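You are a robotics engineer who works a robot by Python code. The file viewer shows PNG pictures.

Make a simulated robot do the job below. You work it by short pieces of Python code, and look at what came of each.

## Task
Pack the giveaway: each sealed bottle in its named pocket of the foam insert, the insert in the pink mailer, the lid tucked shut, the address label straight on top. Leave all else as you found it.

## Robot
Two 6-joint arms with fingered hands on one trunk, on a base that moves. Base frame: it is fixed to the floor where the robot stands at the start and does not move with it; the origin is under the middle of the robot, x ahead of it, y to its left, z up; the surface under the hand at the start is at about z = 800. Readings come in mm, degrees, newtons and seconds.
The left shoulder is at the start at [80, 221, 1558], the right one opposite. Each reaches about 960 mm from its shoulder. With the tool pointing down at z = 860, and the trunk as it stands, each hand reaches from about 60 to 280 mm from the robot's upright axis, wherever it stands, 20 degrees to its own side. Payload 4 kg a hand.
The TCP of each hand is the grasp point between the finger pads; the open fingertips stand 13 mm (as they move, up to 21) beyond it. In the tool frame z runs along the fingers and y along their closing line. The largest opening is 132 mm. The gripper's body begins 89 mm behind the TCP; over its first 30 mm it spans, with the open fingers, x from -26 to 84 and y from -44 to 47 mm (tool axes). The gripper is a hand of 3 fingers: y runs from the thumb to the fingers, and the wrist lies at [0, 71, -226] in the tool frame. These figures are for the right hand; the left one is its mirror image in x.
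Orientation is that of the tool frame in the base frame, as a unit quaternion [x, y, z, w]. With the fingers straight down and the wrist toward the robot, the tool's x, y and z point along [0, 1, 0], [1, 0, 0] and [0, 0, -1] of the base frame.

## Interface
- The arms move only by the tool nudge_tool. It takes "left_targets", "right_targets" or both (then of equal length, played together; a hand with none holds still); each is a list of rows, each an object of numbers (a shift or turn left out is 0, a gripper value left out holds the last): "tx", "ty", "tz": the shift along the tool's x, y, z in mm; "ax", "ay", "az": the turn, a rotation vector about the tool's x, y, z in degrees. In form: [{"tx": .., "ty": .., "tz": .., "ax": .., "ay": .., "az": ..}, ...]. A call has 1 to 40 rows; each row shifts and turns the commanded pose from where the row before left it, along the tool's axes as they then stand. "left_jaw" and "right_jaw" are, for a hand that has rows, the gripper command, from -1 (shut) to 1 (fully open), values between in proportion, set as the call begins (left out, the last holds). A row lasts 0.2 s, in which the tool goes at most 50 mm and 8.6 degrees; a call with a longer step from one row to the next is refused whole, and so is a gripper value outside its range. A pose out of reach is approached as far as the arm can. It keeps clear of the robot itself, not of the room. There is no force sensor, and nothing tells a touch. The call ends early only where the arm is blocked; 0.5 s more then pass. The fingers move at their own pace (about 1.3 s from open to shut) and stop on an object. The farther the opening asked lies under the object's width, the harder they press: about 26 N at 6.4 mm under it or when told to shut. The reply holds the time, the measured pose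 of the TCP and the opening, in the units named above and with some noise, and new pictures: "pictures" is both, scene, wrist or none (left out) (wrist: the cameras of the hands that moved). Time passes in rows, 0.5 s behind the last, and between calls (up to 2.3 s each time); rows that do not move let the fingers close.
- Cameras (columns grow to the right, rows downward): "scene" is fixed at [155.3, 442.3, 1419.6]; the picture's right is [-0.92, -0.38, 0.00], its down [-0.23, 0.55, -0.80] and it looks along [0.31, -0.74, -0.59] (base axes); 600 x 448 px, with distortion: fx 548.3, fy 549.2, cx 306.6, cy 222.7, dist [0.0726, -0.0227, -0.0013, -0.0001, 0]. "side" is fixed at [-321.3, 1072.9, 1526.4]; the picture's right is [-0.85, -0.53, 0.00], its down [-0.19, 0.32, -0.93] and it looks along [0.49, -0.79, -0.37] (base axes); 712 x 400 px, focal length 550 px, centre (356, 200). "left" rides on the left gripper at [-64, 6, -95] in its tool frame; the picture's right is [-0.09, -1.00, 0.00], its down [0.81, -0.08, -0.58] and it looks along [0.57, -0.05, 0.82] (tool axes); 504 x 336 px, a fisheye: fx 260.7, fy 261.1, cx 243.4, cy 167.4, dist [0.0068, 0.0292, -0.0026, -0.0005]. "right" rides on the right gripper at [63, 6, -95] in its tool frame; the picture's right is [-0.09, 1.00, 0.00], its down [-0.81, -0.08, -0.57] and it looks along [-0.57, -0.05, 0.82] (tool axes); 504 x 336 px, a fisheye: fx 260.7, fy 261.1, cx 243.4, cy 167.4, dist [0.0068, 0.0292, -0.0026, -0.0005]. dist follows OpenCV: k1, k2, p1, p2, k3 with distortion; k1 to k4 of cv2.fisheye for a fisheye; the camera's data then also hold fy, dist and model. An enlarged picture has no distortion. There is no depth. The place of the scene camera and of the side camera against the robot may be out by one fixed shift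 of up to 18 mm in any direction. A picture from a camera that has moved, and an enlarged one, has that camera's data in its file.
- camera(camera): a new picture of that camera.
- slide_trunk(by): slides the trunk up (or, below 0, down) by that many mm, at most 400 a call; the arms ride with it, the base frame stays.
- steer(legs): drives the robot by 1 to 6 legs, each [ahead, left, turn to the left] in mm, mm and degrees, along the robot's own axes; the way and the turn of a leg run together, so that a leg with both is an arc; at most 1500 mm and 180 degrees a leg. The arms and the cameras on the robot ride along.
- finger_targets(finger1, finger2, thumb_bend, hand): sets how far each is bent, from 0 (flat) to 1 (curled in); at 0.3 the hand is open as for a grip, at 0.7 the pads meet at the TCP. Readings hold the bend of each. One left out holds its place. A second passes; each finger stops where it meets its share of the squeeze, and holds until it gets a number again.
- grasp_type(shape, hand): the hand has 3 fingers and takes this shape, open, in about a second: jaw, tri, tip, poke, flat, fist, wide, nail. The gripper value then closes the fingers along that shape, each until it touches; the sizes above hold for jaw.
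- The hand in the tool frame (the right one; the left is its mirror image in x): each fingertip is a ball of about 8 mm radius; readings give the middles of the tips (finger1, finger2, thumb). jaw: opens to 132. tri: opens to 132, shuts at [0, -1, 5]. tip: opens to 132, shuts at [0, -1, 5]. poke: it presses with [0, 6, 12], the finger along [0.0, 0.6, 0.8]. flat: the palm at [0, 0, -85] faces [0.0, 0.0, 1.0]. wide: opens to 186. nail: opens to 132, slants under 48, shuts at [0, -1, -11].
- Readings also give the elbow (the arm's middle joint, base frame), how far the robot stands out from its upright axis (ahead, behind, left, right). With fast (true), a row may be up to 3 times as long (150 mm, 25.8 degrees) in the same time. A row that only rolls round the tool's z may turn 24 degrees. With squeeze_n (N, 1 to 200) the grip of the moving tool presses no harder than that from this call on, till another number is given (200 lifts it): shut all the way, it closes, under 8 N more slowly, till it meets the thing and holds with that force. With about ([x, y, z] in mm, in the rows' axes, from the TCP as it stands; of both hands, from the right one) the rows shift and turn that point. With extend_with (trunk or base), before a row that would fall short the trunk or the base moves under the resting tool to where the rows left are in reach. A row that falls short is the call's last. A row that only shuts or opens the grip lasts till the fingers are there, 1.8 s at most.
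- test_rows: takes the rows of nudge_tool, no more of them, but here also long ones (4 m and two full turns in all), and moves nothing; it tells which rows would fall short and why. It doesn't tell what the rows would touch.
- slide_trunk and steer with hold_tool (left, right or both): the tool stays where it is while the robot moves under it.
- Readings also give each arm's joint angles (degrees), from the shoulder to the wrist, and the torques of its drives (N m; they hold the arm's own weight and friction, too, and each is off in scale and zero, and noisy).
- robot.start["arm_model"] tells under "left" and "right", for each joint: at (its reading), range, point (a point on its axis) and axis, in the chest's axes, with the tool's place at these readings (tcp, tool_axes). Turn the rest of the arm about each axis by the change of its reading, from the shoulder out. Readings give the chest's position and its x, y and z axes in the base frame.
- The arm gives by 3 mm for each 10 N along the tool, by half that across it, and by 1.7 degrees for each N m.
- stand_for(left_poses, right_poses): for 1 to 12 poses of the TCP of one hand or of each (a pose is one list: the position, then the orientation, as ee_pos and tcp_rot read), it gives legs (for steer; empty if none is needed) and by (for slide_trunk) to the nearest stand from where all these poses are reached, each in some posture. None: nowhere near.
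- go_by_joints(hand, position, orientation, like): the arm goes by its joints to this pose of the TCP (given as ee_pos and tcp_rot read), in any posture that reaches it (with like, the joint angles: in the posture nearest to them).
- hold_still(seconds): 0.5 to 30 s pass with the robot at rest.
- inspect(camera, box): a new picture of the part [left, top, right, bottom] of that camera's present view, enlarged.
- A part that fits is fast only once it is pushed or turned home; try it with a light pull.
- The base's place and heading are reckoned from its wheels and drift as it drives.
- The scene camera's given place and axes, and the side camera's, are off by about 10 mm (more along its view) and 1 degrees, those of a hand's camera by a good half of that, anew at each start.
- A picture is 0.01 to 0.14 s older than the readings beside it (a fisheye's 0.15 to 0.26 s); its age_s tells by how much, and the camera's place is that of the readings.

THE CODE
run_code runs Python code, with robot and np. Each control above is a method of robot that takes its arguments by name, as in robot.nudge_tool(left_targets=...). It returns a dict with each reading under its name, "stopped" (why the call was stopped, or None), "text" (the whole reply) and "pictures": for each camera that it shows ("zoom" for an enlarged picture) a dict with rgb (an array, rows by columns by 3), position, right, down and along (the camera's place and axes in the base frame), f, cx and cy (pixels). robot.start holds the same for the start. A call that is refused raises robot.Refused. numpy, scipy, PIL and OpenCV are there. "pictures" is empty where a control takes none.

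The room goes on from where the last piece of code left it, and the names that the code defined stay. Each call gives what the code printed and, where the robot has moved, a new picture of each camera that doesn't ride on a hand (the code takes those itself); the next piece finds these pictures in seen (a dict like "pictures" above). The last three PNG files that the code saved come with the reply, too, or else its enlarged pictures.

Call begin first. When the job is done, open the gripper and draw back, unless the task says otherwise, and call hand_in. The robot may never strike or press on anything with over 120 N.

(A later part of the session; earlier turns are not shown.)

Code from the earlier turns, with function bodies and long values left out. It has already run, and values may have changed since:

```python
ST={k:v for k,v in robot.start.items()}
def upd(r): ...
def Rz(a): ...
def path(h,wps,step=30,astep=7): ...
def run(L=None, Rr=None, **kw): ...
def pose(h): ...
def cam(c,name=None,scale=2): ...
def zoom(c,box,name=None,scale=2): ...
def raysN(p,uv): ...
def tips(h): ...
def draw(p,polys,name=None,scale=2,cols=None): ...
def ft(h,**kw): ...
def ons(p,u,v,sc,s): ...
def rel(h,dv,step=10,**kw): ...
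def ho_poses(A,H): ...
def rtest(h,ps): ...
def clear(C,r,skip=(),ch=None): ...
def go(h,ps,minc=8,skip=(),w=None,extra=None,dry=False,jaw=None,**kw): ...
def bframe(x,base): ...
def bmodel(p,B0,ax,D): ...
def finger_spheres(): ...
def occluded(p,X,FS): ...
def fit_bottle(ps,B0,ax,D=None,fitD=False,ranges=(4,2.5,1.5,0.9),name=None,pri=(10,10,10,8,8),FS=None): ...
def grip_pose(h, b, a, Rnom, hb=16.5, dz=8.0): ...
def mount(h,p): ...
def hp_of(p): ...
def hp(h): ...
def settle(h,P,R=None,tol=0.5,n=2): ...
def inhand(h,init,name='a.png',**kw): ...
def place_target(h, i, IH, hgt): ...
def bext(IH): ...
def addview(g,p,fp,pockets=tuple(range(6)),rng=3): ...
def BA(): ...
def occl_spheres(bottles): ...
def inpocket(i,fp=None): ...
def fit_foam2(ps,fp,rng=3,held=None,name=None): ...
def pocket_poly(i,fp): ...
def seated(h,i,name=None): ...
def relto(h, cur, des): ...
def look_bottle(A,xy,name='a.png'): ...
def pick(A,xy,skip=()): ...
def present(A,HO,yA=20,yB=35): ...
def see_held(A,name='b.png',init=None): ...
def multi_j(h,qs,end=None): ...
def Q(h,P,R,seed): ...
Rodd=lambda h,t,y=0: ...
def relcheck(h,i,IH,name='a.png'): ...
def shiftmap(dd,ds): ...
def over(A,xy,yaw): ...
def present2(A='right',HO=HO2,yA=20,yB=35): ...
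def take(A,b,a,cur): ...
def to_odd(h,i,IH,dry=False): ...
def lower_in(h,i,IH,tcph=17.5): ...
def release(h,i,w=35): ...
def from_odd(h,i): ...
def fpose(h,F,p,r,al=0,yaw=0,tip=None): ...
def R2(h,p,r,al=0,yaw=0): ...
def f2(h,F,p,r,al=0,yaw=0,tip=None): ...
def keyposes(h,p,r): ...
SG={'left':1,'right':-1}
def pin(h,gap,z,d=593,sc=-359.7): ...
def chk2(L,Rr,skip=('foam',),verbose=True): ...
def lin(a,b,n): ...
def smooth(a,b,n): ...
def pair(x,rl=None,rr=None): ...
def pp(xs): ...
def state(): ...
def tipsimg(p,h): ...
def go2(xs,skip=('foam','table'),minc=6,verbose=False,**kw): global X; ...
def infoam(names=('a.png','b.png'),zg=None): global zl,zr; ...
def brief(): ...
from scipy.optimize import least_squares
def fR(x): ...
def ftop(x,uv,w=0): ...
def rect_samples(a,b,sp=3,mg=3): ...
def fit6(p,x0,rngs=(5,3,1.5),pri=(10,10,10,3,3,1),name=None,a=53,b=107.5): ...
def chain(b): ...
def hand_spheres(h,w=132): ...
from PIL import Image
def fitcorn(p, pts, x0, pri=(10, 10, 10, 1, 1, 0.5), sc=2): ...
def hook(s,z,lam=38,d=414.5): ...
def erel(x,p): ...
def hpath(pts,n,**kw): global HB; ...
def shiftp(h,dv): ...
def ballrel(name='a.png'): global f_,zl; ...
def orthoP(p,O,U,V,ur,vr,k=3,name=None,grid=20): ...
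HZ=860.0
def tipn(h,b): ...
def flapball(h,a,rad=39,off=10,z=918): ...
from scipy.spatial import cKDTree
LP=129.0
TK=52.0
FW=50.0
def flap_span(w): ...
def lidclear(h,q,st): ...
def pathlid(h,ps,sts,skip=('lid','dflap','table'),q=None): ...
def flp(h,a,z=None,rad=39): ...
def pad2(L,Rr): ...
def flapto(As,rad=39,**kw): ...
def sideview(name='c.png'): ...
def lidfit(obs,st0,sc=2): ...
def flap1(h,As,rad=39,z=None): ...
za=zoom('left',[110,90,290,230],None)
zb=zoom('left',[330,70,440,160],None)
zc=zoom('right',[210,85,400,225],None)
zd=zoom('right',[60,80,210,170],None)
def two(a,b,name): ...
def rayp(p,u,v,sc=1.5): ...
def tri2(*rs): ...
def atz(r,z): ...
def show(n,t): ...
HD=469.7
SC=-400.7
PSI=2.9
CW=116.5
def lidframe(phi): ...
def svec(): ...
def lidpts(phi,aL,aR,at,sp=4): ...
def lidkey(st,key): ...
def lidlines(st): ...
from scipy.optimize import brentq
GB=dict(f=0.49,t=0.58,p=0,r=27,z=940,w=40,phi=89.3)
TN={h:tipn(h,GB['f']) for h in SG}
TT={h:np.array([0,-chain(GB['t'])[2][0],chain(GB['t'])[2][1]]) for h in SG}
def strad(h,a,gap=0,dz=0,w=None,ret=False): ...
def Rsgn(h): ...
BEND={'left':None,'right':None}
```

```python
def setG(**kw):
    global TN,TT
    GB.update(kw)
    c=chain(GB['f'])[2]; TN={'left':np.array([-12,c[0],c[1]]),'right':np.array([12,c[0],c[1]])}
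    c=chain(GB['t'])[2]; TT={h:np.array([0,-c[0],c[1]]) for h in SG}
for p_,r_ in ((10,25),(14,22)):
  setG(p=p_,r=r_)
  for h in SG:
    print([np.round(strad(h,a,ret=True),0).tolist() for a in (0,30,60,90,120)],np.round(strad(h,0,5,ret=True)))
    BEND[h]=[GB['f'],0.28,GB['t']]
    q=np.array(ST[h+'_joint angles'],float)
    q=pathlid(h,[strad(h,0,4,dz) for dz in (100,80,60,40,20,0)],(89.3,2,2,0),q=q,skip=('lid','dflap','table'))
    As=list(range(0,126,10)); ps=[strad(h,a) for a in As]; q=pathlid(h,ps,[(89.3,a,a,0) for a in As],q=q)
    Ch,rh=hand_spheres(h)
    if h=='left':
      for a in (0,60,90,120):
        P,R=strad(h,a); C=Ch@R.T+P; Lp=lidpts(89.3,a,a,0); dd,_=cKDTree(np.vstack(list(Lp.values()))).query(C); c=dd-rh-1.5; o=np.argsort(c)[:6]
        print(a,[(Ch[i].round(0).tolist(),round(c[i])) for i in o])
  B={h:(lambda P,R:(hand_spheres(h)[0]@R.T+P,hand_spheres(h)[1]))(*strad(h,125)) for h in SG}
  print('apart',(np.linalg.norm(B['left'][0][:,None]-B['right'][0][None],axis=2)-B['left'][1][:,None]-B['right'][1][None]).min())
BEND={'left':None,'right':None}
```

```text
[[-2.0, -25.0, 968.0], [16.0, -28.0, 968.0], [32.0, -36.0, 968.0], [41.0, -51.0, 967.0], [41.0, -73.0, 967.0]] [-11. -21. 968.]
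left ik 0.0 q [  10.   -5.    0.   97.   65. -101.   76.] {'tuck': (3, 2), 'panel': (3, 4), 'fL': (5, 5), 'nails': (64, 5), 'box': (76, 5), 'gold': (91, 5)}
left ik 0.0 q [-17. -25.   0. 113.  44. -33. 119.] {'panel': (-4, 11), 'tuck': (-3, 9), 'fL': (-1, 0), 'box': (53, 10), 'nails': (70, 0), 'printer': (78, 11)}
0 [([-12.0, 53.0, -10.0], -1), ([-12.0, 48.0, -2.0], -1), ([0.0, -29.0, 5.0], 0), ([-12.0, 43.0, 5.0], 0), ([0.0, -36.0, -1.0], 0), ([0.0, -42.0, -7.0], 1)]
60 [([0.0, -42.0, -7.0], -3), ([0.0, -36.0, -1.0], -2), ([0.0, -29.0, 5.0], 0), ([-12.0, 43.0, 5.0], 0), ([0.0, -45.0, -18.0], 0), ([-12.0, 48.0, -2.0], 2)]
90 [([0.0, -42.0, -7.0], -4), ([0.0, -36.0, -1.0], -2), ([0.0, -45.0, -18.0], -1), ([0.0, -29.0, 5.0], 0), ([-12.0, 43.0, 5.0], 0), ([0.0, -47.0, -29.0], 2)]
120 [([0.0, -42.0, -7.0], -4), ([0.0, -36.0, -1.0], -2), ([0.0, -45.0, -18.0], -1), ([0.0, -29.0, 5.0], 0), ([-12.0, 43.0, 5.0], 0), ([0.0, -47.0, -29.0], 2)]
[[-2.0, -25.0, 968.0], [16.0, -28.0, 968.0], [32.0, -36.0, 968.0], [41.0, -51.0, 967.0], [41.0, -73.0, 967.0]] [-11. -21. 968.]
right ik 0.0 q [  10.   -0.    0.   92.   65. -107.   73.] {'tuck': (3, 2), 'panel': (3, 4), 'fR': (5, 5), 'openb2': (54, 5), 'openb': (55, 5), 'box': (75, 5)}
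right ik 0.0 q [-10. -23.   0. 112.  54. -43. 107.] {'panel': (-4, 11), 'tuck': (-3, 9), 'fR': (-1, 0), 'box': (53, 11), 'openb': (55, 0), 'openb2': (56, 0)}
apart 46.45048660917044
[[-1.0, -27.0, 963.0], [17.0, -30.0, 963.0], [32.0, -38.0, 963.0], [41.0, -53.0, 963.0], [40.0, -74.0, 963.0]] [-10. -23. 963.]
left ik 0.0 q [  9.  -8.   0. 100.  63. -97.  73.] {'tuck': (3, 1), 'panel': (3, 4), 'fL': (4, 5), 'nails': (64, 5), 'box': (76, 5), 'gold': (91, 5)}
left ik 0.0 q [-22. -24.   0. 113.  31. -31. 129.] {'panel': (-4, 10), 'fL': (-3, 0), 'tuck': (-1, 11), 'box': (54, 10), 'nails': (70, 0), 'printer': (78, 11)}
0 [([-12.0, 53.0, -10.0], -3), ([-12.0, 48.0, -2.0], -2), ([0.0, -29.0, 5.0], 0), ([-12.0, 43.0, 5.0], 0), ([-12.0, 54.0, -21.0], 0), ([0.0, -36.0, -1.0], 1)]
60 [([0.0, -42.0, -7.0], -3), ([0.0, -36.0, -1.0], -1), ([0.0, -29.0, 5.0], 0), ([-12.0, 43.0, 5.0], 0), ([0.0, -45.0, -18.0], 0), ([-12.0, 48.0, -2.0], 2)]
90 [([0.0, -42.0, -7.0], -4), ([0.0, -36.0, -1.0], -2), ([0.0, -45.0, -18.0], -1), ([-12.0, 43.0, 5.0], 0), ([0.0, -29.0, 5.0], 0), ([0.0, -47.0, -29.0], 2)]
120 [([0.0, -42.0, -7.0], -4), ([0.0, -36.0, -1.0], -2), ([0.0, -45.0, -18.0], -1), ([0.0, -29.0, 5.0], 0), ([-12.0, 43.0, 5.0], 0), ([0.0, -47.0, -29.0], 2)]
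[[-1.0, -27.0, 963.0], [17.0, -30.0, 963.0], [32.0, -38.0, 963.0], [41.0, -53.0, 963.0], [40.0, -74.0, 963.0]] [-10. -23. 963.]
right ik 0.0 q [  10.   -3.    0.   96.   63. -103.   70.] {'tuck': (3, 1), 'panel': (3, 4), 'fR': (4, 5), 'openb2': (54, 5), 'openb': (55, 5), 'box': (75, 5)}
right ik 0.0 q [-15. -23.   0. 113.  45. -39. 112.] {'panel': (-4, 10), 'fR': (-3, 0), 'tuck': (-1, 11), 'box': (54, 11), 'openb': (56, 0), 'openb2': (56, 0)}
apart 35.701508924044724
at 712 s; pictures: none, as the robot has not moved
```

```python
setG(p=10,r=25)
def strad(h,a,gap=0,dz=0,w=None,ret=False,extra=None):
    sg=SG[h]; O,e,n=lidframe(GB['phi']); sv=svec(); w=w or GB['w']; ar=np.radians(a); off=9.5+gap
    offT=off+(4*min(1,max(a,0)/70) if extra is None else extra)
    N=O+e*(GB['z']-HZ)+n*(-w*np.sin(ar)+off*np.cos(ar))+sg*sv*(CW+w*np.cos(ar)+off*np.sin(ar))
    def Rg(g): return Rz(PSI+sg*g)@R2(h,GB['p'],GB['r'])
    def fn(g): return (N+Rg(g)@(TT[h]-TN[h])-O)@n+offT
    g=brentq(fn,-60,70); R=Rg(g)
    if ret: return g,((N+R@(TT[h]-TN[h])-O)@sv*sg-CW),(N+R@(TT[h]-TN[h]))[2]
    return (N+np.array([0,0,dz])-R@TN[h],R)
def both(L,Rr,sts=None,minc=8,**kw):
    if L and Rr: L,Rr=pad2(list(L),list(Rr))
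    if sts is not None:
        if L: pathlid('left',L,sts)
        if Rr: pathlid('right',Rr,sts)
    ok,mc,dm=chk2(L,Rr,skip=('lid','dflap','table')+kw.pop('skip',()),verbose=False); assert ok and mc>minc and dm>8,(ok,mc,dm)
    if kw.pop('dry',False): print('dry ok',round(mc),round(dm)); return
    run(L,Rr,**kw)
    if ST['stopped'] or 'short' in ST['text']: print('!!',ST['stopped'],ST['text'][:400])
    upd(robot.hold_still(seconds=0.6))
L=path('left',[strad('left',0,5,100)],15,4); Rr=path('right',[strad('right',0,5,100)],15,4)
both(L,Rr,(89.3,2,2,0))
for h in SG: ft(h,finger1=GB['f'],finger2=0.28,thumb_bend=GB['t'])
upd(robot.hold_still(seconds=1.5)); state()
for h in SG:
    P,R=pose(h); print(((tips(h)-P)@R).round(1).tolist())
zl=cam('left',None); zr=cam('right',None); draw(zl,lidlines((89.3,2,2,0)),'a.png'); draw(zr,lidlines((89.3,2,2,0)),'b.png')
```

```text
left ik 0.0 q [  10.   -3.    0.  111.   70. -109.   91.] {'tuck': (37, 0), 'fL': (44, 0), 'panel': (45, 0), 'wall': (129, 0), 'nails': (141, 0), 'box': (156, 0)}
right ik 0.0 q [  10.    2.    0.  107.   71. -115.   89.] {'tuck': (38, 0), 'fR': (43, 0), 'panel': (45, 0), 'wall': (122, 0), 'openb2': (143, 0), 'openb': (146, 0)}
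{'finger1': 0.49, 'finger2': 0.28, 'thumb_bend': 0.58} [0.44, 0.31, 0.57] [[-11.9, 51.3, 7.2], [12.4, 73.0, 5.0], [-0.5, -33.8, 6.3]]
{'finger1': 0.49, 'finger2': 0.28, 'thumb_bend': 0.58} [0.48, 0.31, 0.57] [[12.6, 44.3, 4.7], [-11.4, 71.2, 5.3], [1.1, -30.6, 4.7]]
left [0.49, 0.28, 0.57] [[473.6, -244.2, 1041.4], [456.5, -211.0, 1024.4], [447.5, -306.8, 1070.2]] tq [-0.92, 7.37, -0.01, 7.52, 0.8, 0.24, -0.11]
right [0.49, 0.28, 0.57] [[490.4, -557.2, 1039.8], [476.8, -591.2, 1023.2], [458.6, -496.6, 1069.8]] tq [0.87, 9.63, 0.35, 7.26, 0.66, 0.36, -0.15]
[[-11.8, 42.5, 4.6], [12.6, 75.5, 3.6], [-0.4, -30.3, 3.8]]
[[11.8, 43.4, 5.6], [-12.2, 75.6, 4.4], [1.1, -30.6, 4.7]]
at 719 s; pictures: scene, side, a.png, b.png
```

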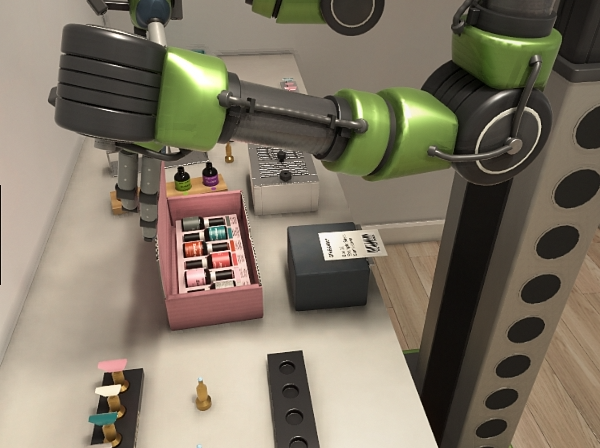

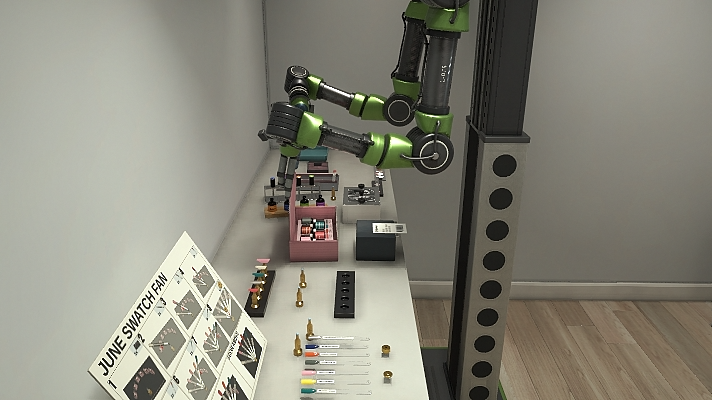

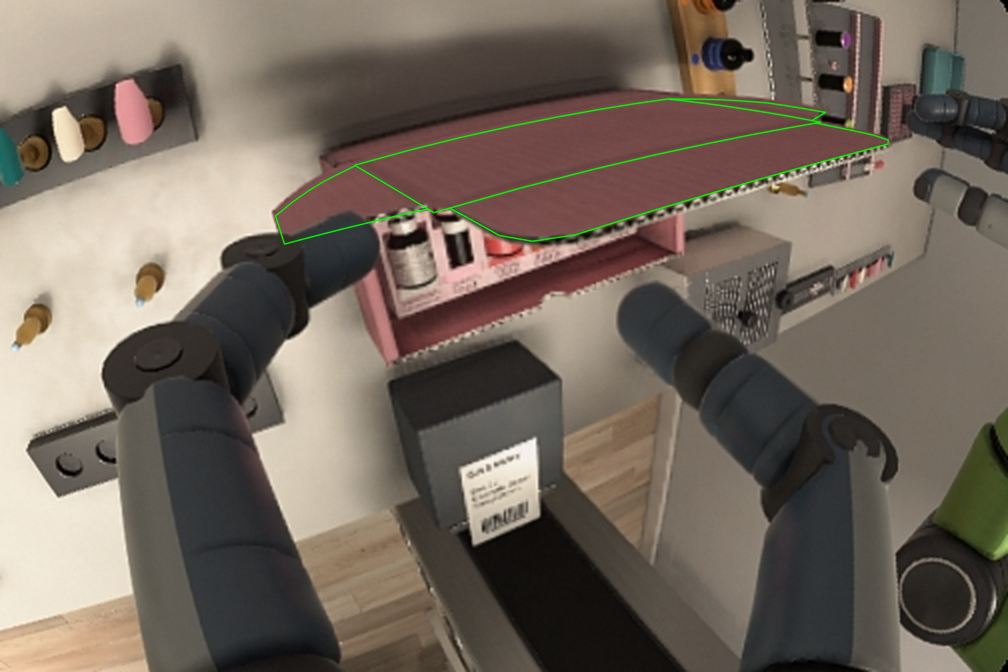

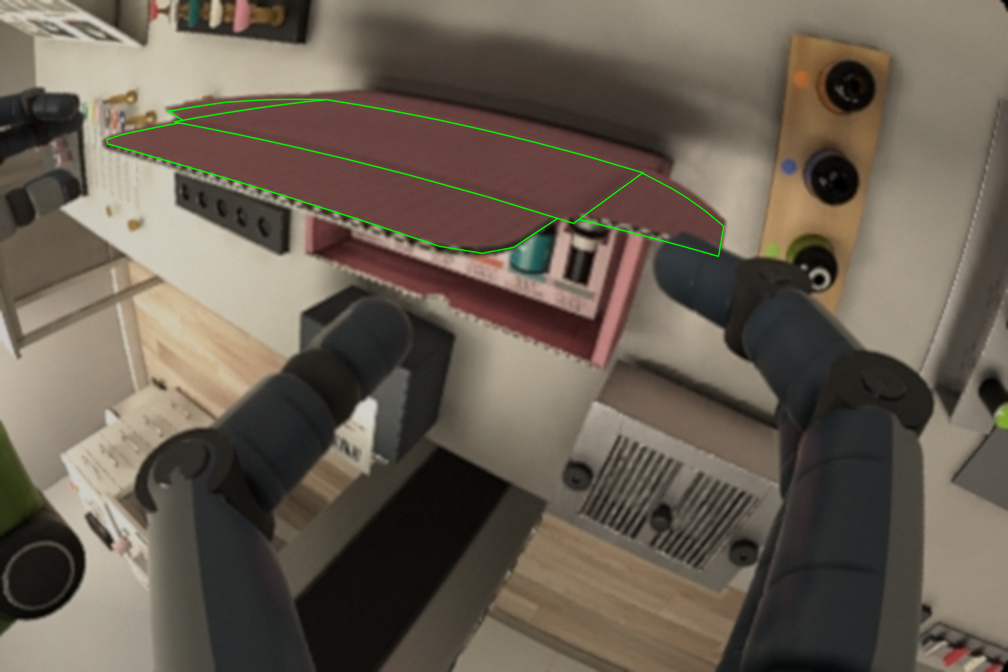

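```python
dzs=[88,76,64,52,40,28,16,6,0]
both([strad('left',0,5,z) for z in dzs],[strad('right',0,5,z) for z in dzs],(89.3,2,2,0))
zl=cam('left',None); zr=cam('right',None); draw(zl,lidlines((89.3,2,2,0)),'c.png'); state()
seq=[(0,2.5),(0,0)]+[(a,0) for a in range(4,41,4)]
both([strad('left',a,g) for a,g in seq],[strad('right',a,g) for a,g in seq]); state()
zl=cam('left',None); zr=cam('right',None); draw(zl,lidlines((89.3,40,40,0)),'a.png'); draw(zr,lidlines((89.3,40,40,0)),'b.png')
```

```text
left ik 0.0 q [  10.   -4.    0.   96.   65. -103.   75.] {'tuck': (4, 2), 'panel': (5, 6), 'fL': (6, 8), 'nails': (63, 8), 'box': (76, 8), 'gold': (91, 8)}
right ik 0.0 q [  10.    1.    0.   91.   65. -108.   72.] {'tuck': (4, 2), 'panel': (5, 6), 'fR': (6, 8), 'openb2': (53, 8), 'openb': (55, 8), 'box': (75, 8)}
left [0.49, 0.28, 0.57] [[475.3, -244.7, 941.6], [458.2, -211.5, 924.6], [449.2, -307.3, 970.4]] tq [-0.93, 7.09, 0.16, 7.52, 0.88, 0.03, -0.06]
right [0.49, 0.28, 0.57] [[489.9, -555.8, 940.2], [476.2, -589.8, 923.6], [458.1, -495.2, 970.2]] tq [1.1, 9.25, 0.07, 7.27, 0.72, 0.1, -0.16]
left [0.49, 0.28, 0.56] [[444.6, -249.3, 940.1], [412.6, -229.9, 924.6], [453.6, -317.4, 971.5]] tq [-1.72, 2.38, -0.03, 7.08, 1.02, 0.21, 0.16]
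right [0.49, 0.28, 0.58] [[456.1, -556.6, 940.3], [427.5, -577.6, 921.8], [459.4, -486.7, 967.6]] tq [0.3, 3.69, 0.07, 7.06, 0.76, -0.11, 0.2]
at 725 s; pictures: scene, side, c.png, a.png, b.png
```

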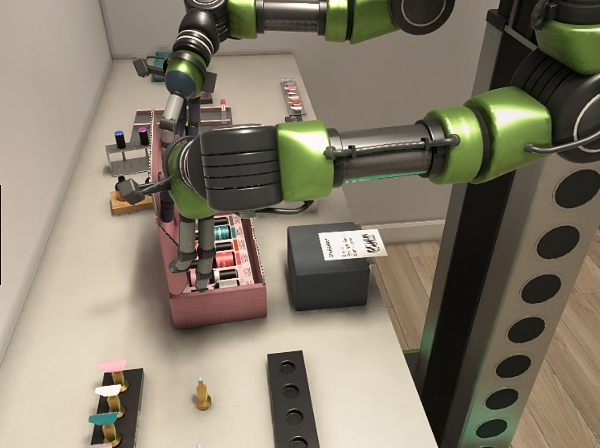

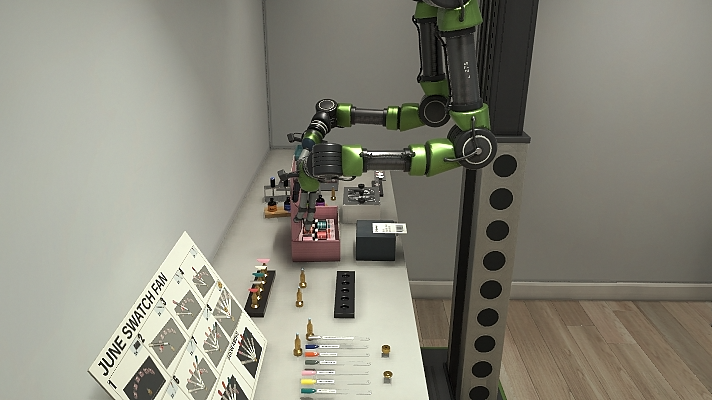

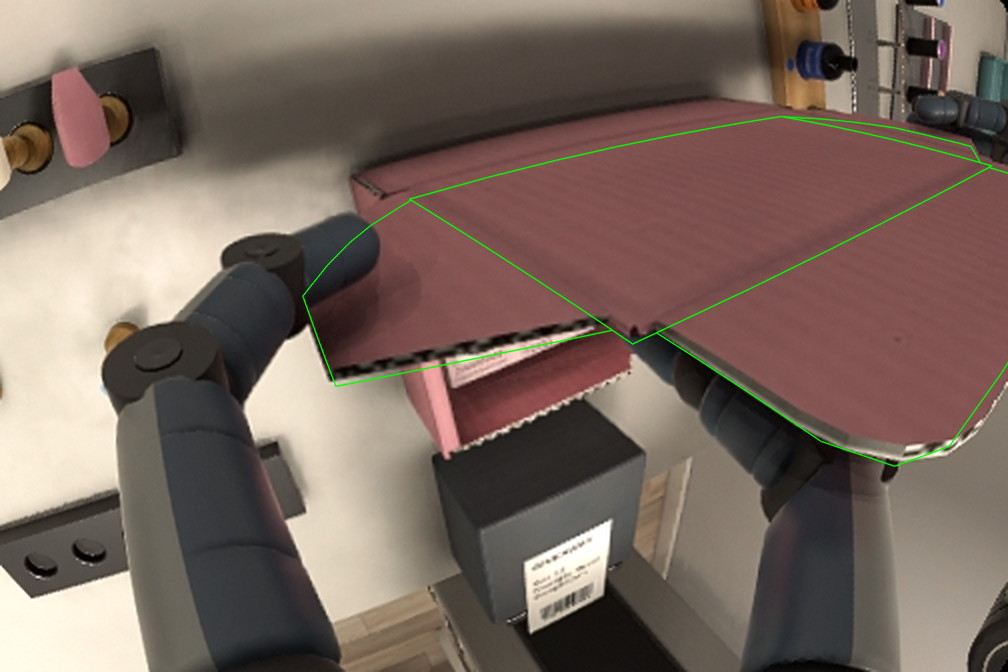

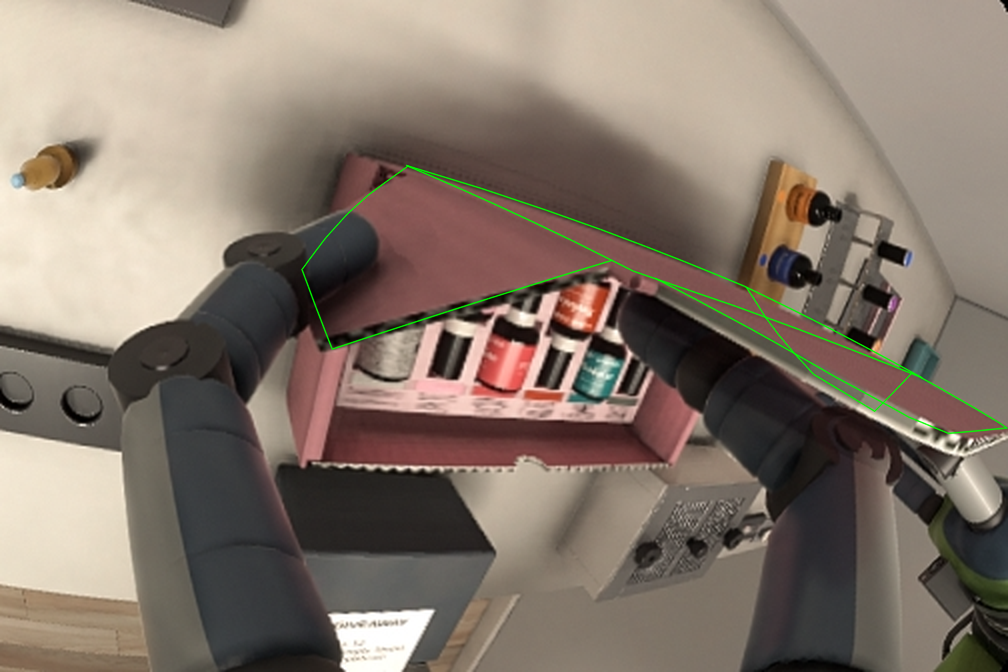

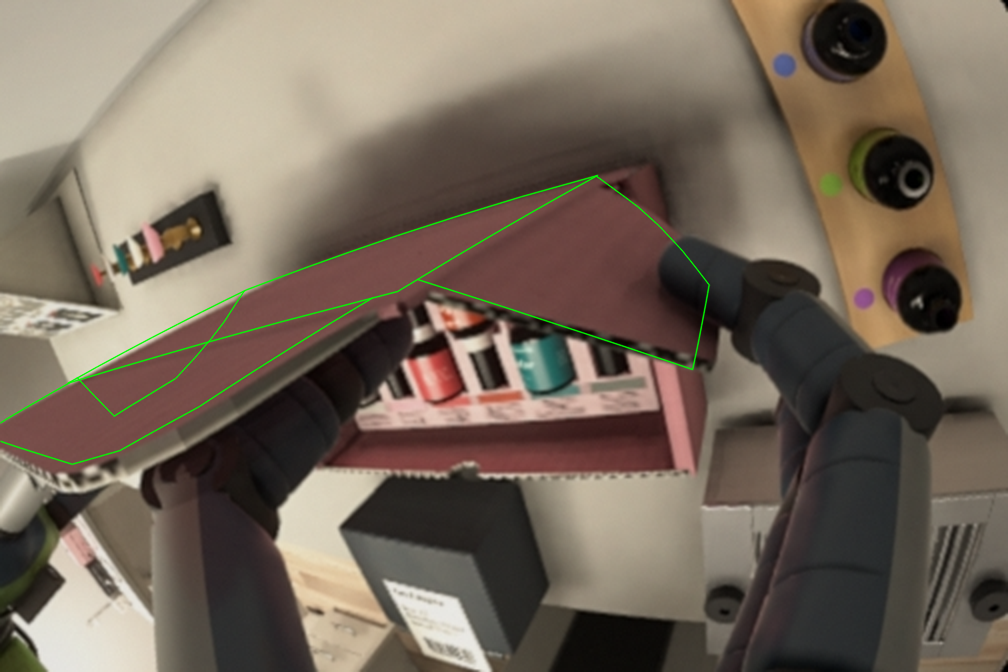

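```python
seq=[(a,0) for a in range(45,86,5)]
both([strad('left',a,g) for a,g in seq],[strad('right',a,g) for a,g in seq]); state()
zl=cam('left',None); zr=cam('right',None); draw(zl,lidlines((89.3,85,85,0)),'a.png'); draw(zr,lidlines((89.3,85,85,0)),'b.png'); sv=sideview()
```

```text
left [0.49, 0.28, 0.57] [[423.8, -276.1, 938.8], [387.2, -265.4, 923.1], [453.3, -338.5, 968.3]] tq [-1.39, 1.42, -0.08, 8.59, 1.01, 0.43, 0.06]
right [0.47, 0.28, 0.57] [[433.3, -536.5, 936.2], [399.9, -547.5, 921.9], [456.4, -470.0, 969.1]] tq [0.38, 2.25, 0.45, 7.98, 0.65, 0.41, -0.01]
at 729 s; pictures: scene, side, a.png, b.png, c.png
```

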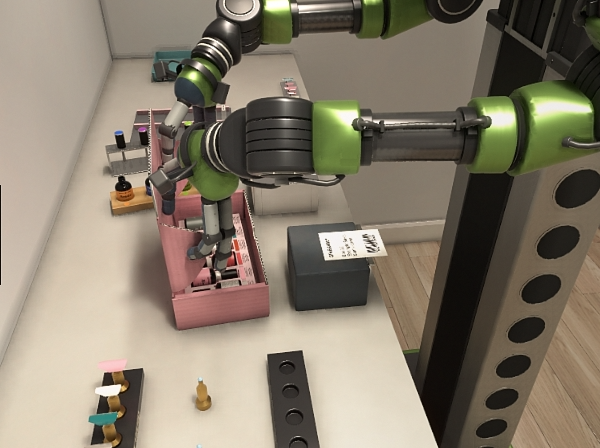

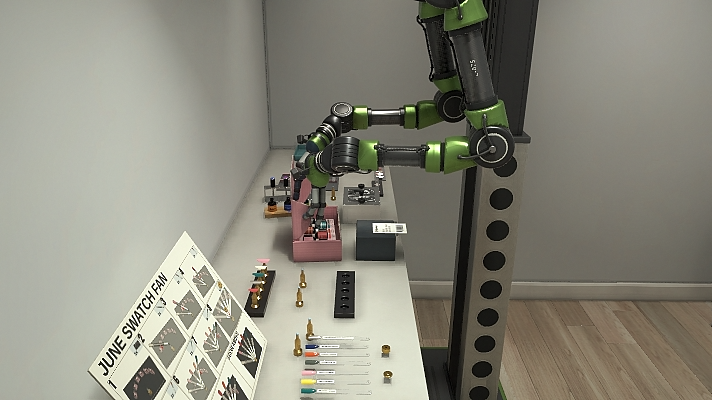

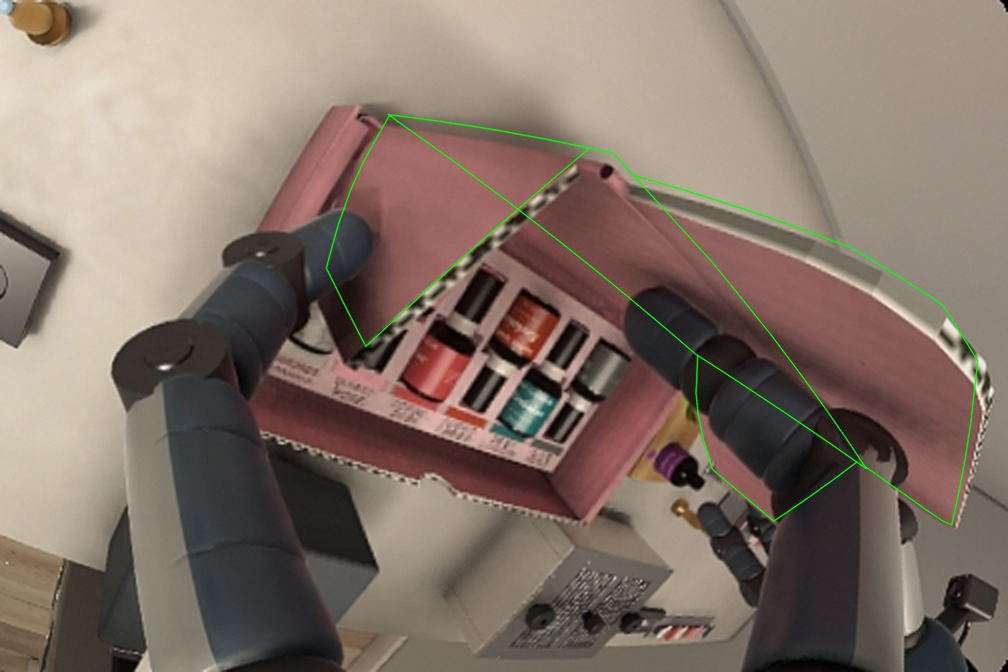

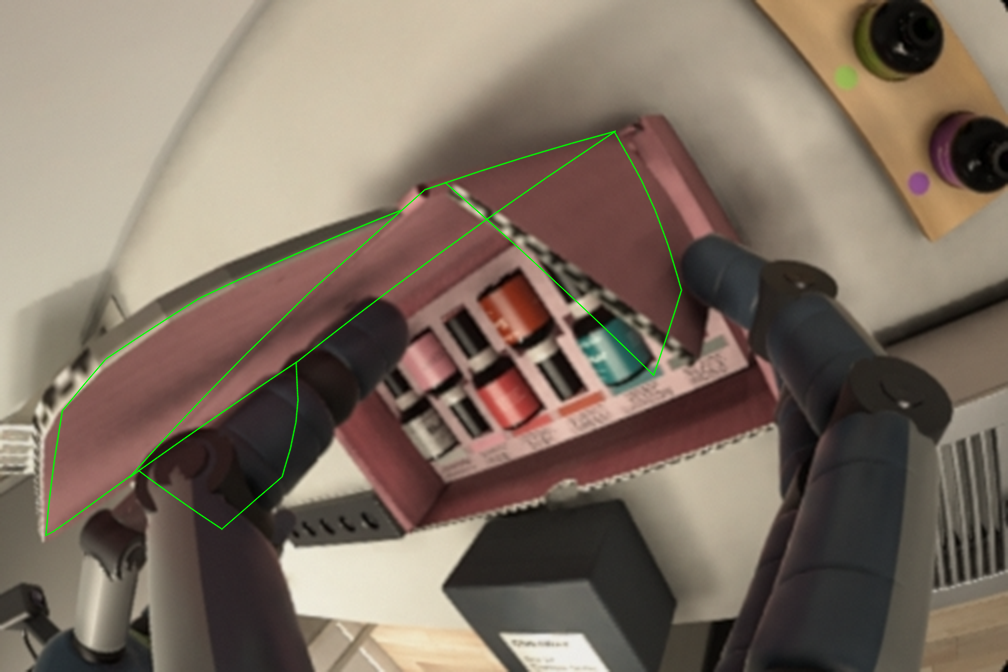

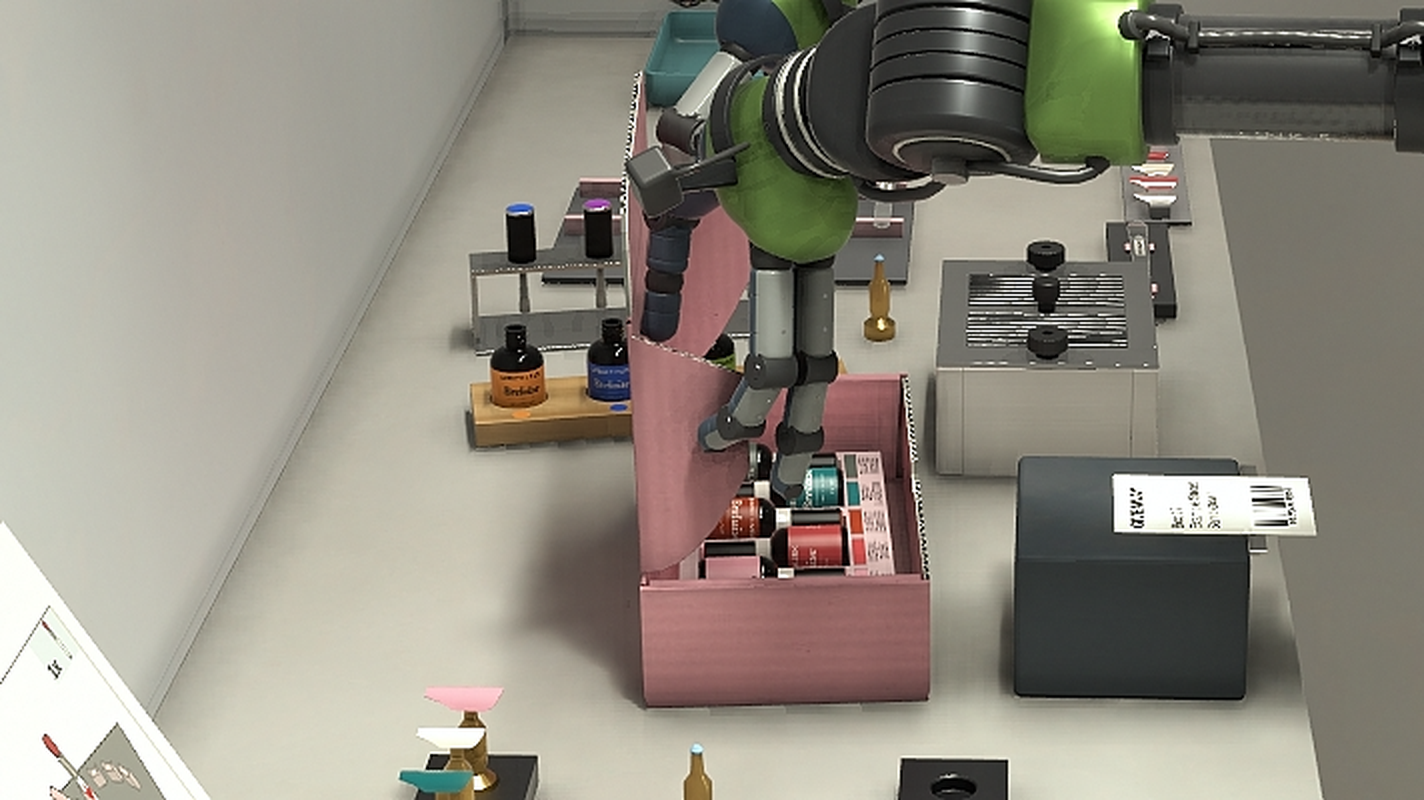

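```python
seq=list(range(90,121,5))
HD=467.5; PSI=3.5
both([strad('left',a,extra=5) for a in seq],[strad('right',a+(a-85)/7,extra=5) for a in seq]); state()
zl=cam('left',None); zr=cam('right',None); draw(zl,lidlines((89.3,115,115,0)),'a.png'); draw(zr,lidlines((89.3,115,115,0)),'b.png'); sv=sideview()
```

```text
left [0.5, 0.28, 0.56] [[420.5, -301.0, 939.5], [384.1, -290.4, 923.1], [449.0, -362.3, 968.7]] tq [-1.53, 1.66, 0.15, 8.44, 0.7, 0.35, 0.07]
right [0.52, 0.28, 0.57] [[436.3, -499.6, 938.1], [399.5, -519.2, 921.1], [453.4, -439.9, 968.4]] tq [0.58, 3.88, 0.51, 8.57, 0.96, 0.53, -0.13]
at 734 s; pictures: scene, side, a.png, b.png, c.png
```

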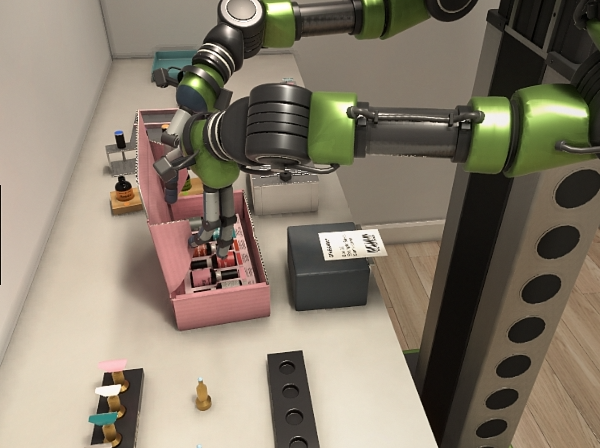

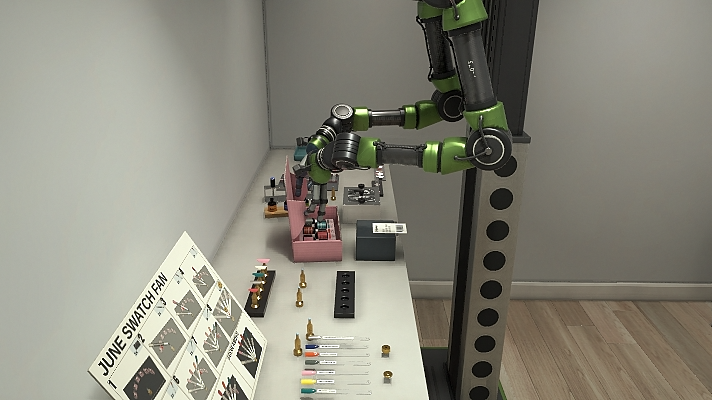

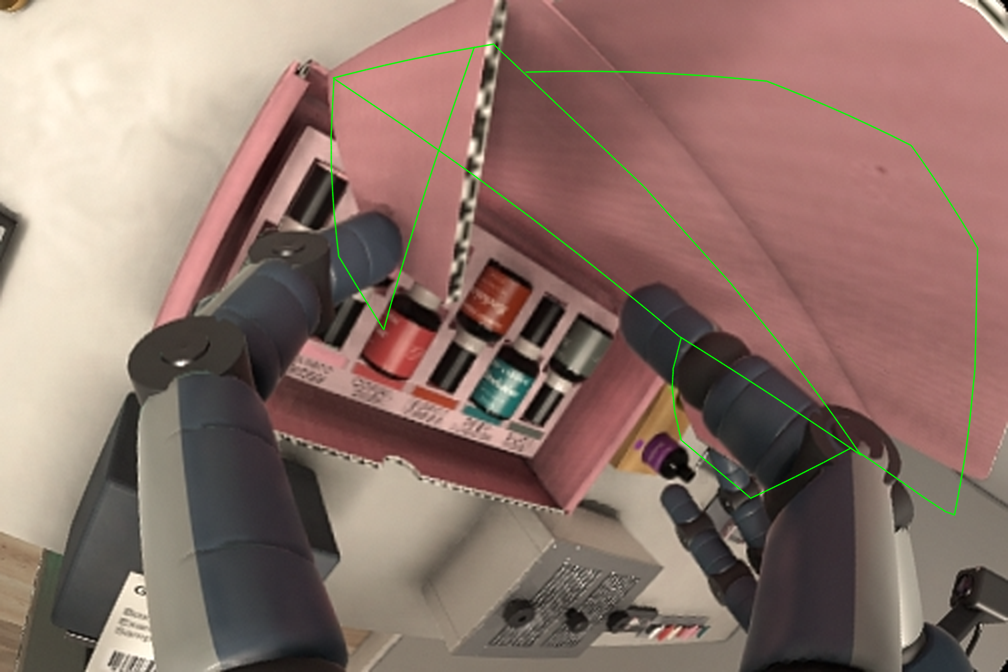

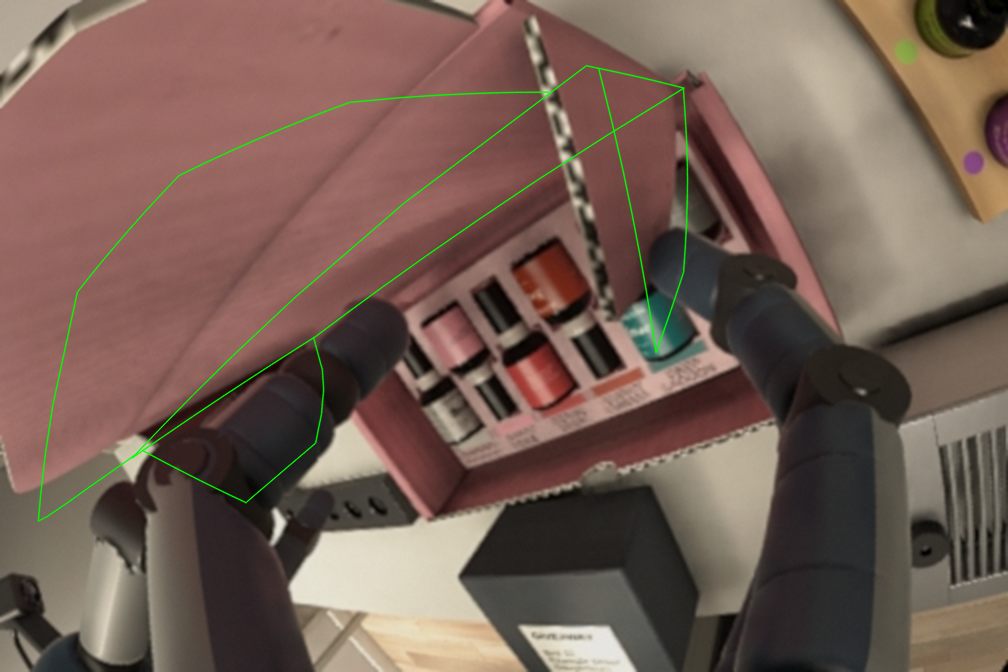

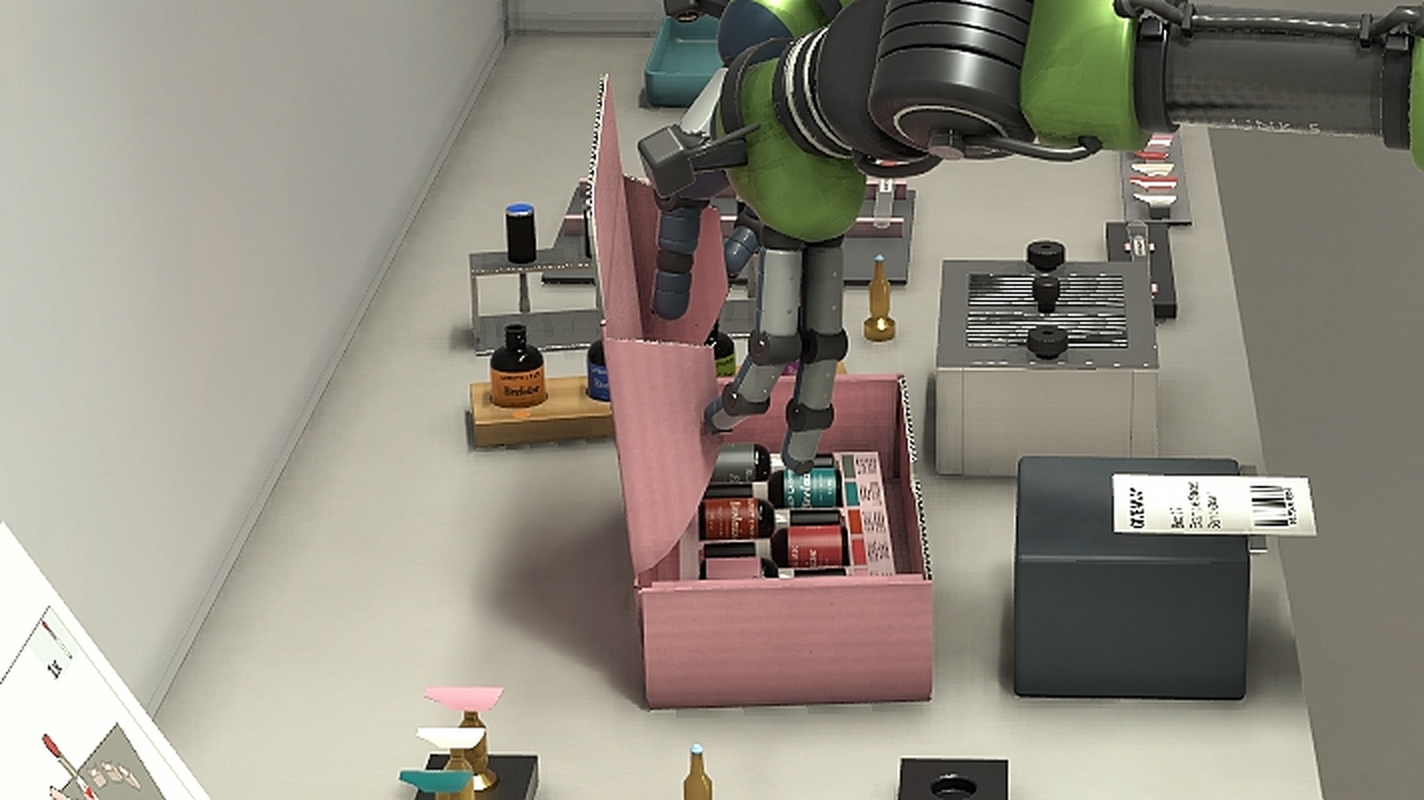

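```python
seq=list(range(114,59,-6))
both([strad('left',a,extra=8,w=42) for a in seq],[strad('right',a,extra=8,w=42) for a in seq]); 
for h in SG: ft(h,finger1=GB['f'],thumb_bend=GB['t'])
state()
zl=cam('left',None); zr=cam('right',None); draw(zl,lidlines((93,90,90,0)),'a.png'); draw(zr,lidlines((93,90,90,0)),'b.png'); sv=sideview()
```

```text
{'finger1': 0.49, 'thumb_bend': 0.58} [0.49, 0.28, 0.56] [[-12.0, 43.3, 5.2], [12.6, 75.5, 3.6], [0.1, -30.8, 4.0]]
{'finger1': 0.49, 'thumb_bend': 0.58} [0.49, 0.28, 0.57] [[11.4, 43.7, 4.9], [-12.2, 75.6, 4.4], [0.2, -30.6, 3.2]]
left [0.49, 0.28, 0.56] [[427.2, -257.9, 939.9], [393.2, -243.2, 923.5], [445.2, -324.4, 969.9]] tq [-1.13, 1.55, -0.07, 8.03, 0.63, 0.23, -0.05]
right [0.49, 0.28, 0.57] [[441.9, -549.6, 938.4], [411.3, -568.2, 921.3], [452.3, -481.8, 969.0]] tq [0.97, 3.9, 0.4, 8.04, 0.65, 0.34, -0.22]
at 741 s; pictures: scene, side, a.png, b.png, c.png
```

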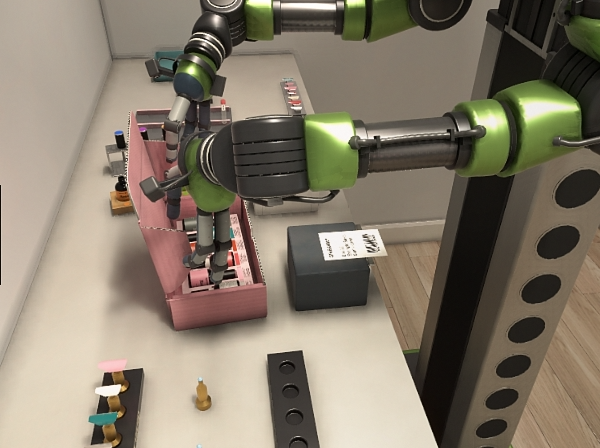

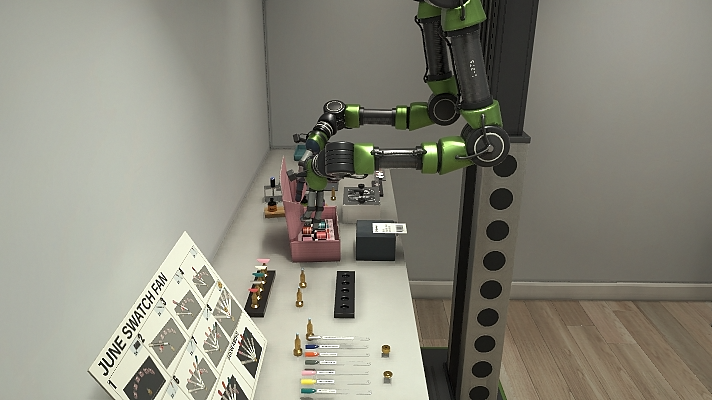

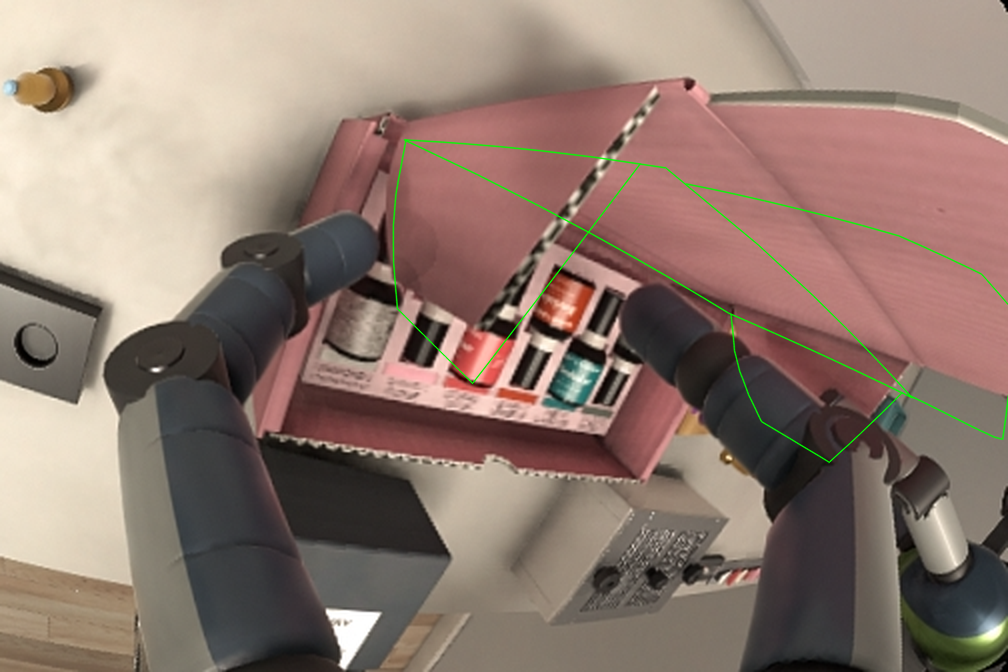

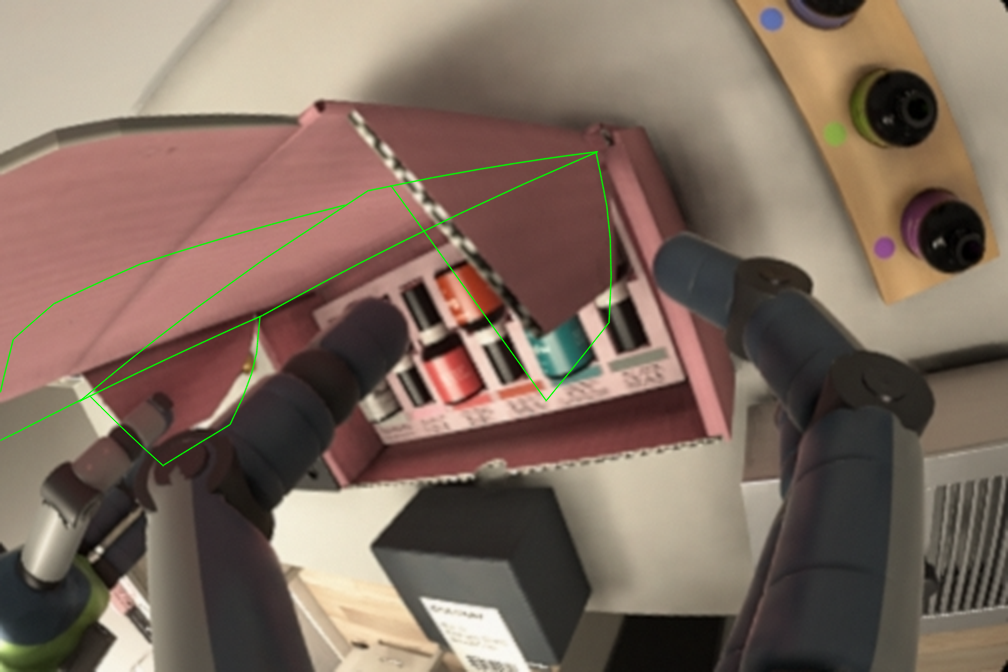

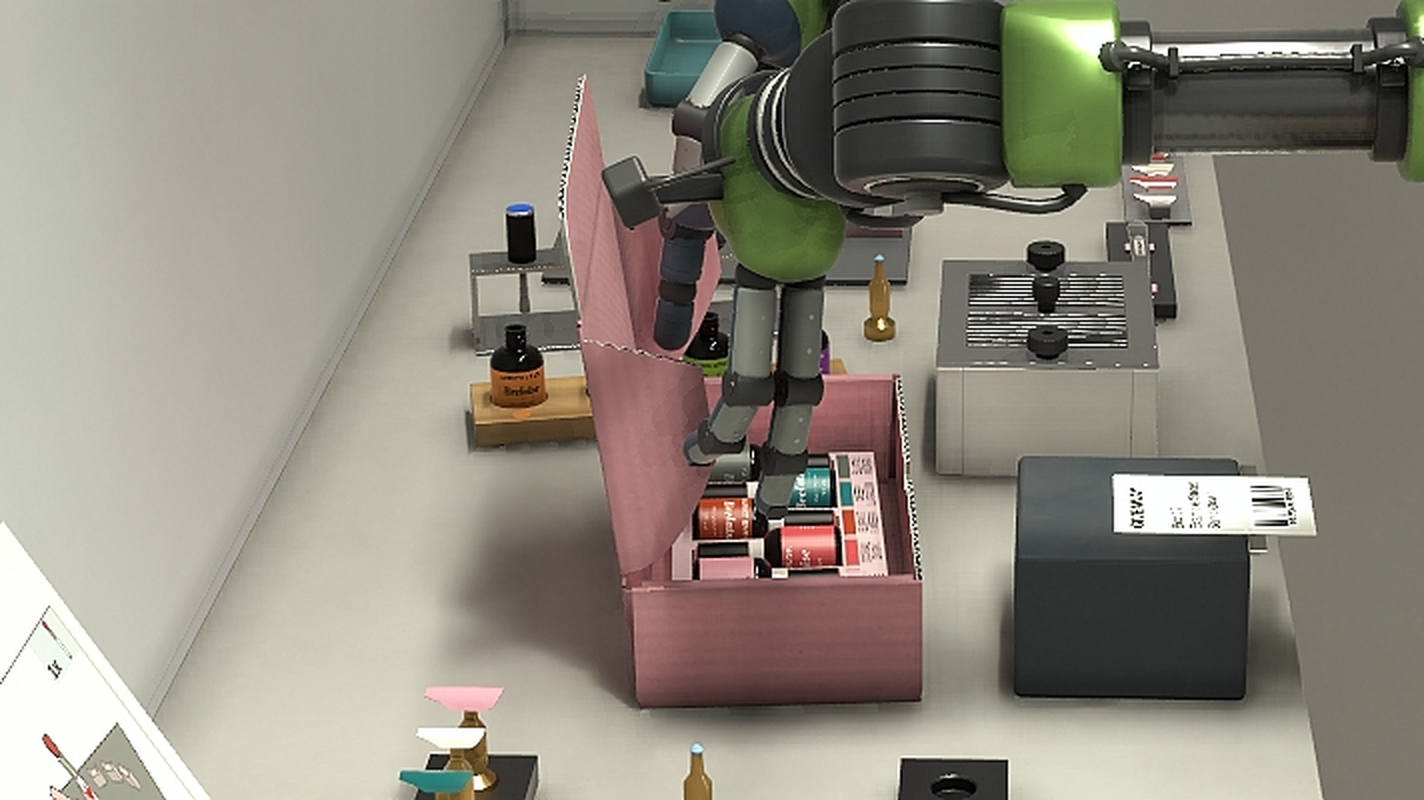

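```python
def anykey(st,k):
    if k in('FL','FR','BL','BR'):
        sg=1 if k[1]=='L' else -1; dd,v=(-132.3,128.1) if k[0]=='F' else (1.3,126.3)
        return np.array([HD,SC,HZ])+Rz(PSI)@np.array([dd,sg*v,0])
    return lidkey(st,k)
def fullfit(obs,st0,pri=(10,10,3,30,30,30,30),setg=True):
    global HD,SC,PSI
    x0=np.r_[HD,SC,PSI,st0].astype(float)
    def res(y):
        global HD,SC,PSI
        HD,SC,PSI=y[:3]; e=[]
        for p,k,uv,sc in obs:
            X=anykey(y[3:],k); c,d=rayp(p,uv[0],uv[1],sc); v=X-c; w=v-d*(v@d); e+=[w@np.array(p['right']),w@np.array(p['down'])]
        return np.r_[e,(y-x0)/np.array(pri)]
    r=least_squares(res,x0); e=res(r.x)[:-7]
    print('HD,SC,PSI',r.x[:3].round(1),'phi,aL,aR,at',r.x[3:].round(1),'res',e.round(1).reshape(-1,2).tolist())
    if not setg: HD,SC,PSI=x0[:3]
    return r.x[3:]
LS=fullfit([(zl,'nubL',(690,84),2),(zl,'ftopL',(478,328),2),(zl,'FL',(258,437),2),(zl,'FR',(645,481),2),(zl,'BL',(386,114),2),
 (zr,'nubR',(320,105),2),(zr,'ftopR',(540,333),2),(zr,'FR',(732,441),2),(zr,'FL',(340,490),2),(zr,'BR',(603,127),2)],(100,90,90,0))
draw(zl,lidlines(LS),'a.png'); draw(zr,lidlines(LS),'b.png')
```

```text
HD,SC,PSI [ 470.2 -398.4    4.1] phi,aL,aR,at [98.6 84.1 79.6  0. ] res [[-0.6, -0.1], [0.1, -0.3], [0.3, -2.5], [-0.9, -0.2], [-2.6, 1.8], [0.4, 0.2], [-0.0, -0.1], [-1.8, -2.6], [3.4, -2.9], [2.3, 1.2]]
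at 741 s; pictures: a.png, b.png
```

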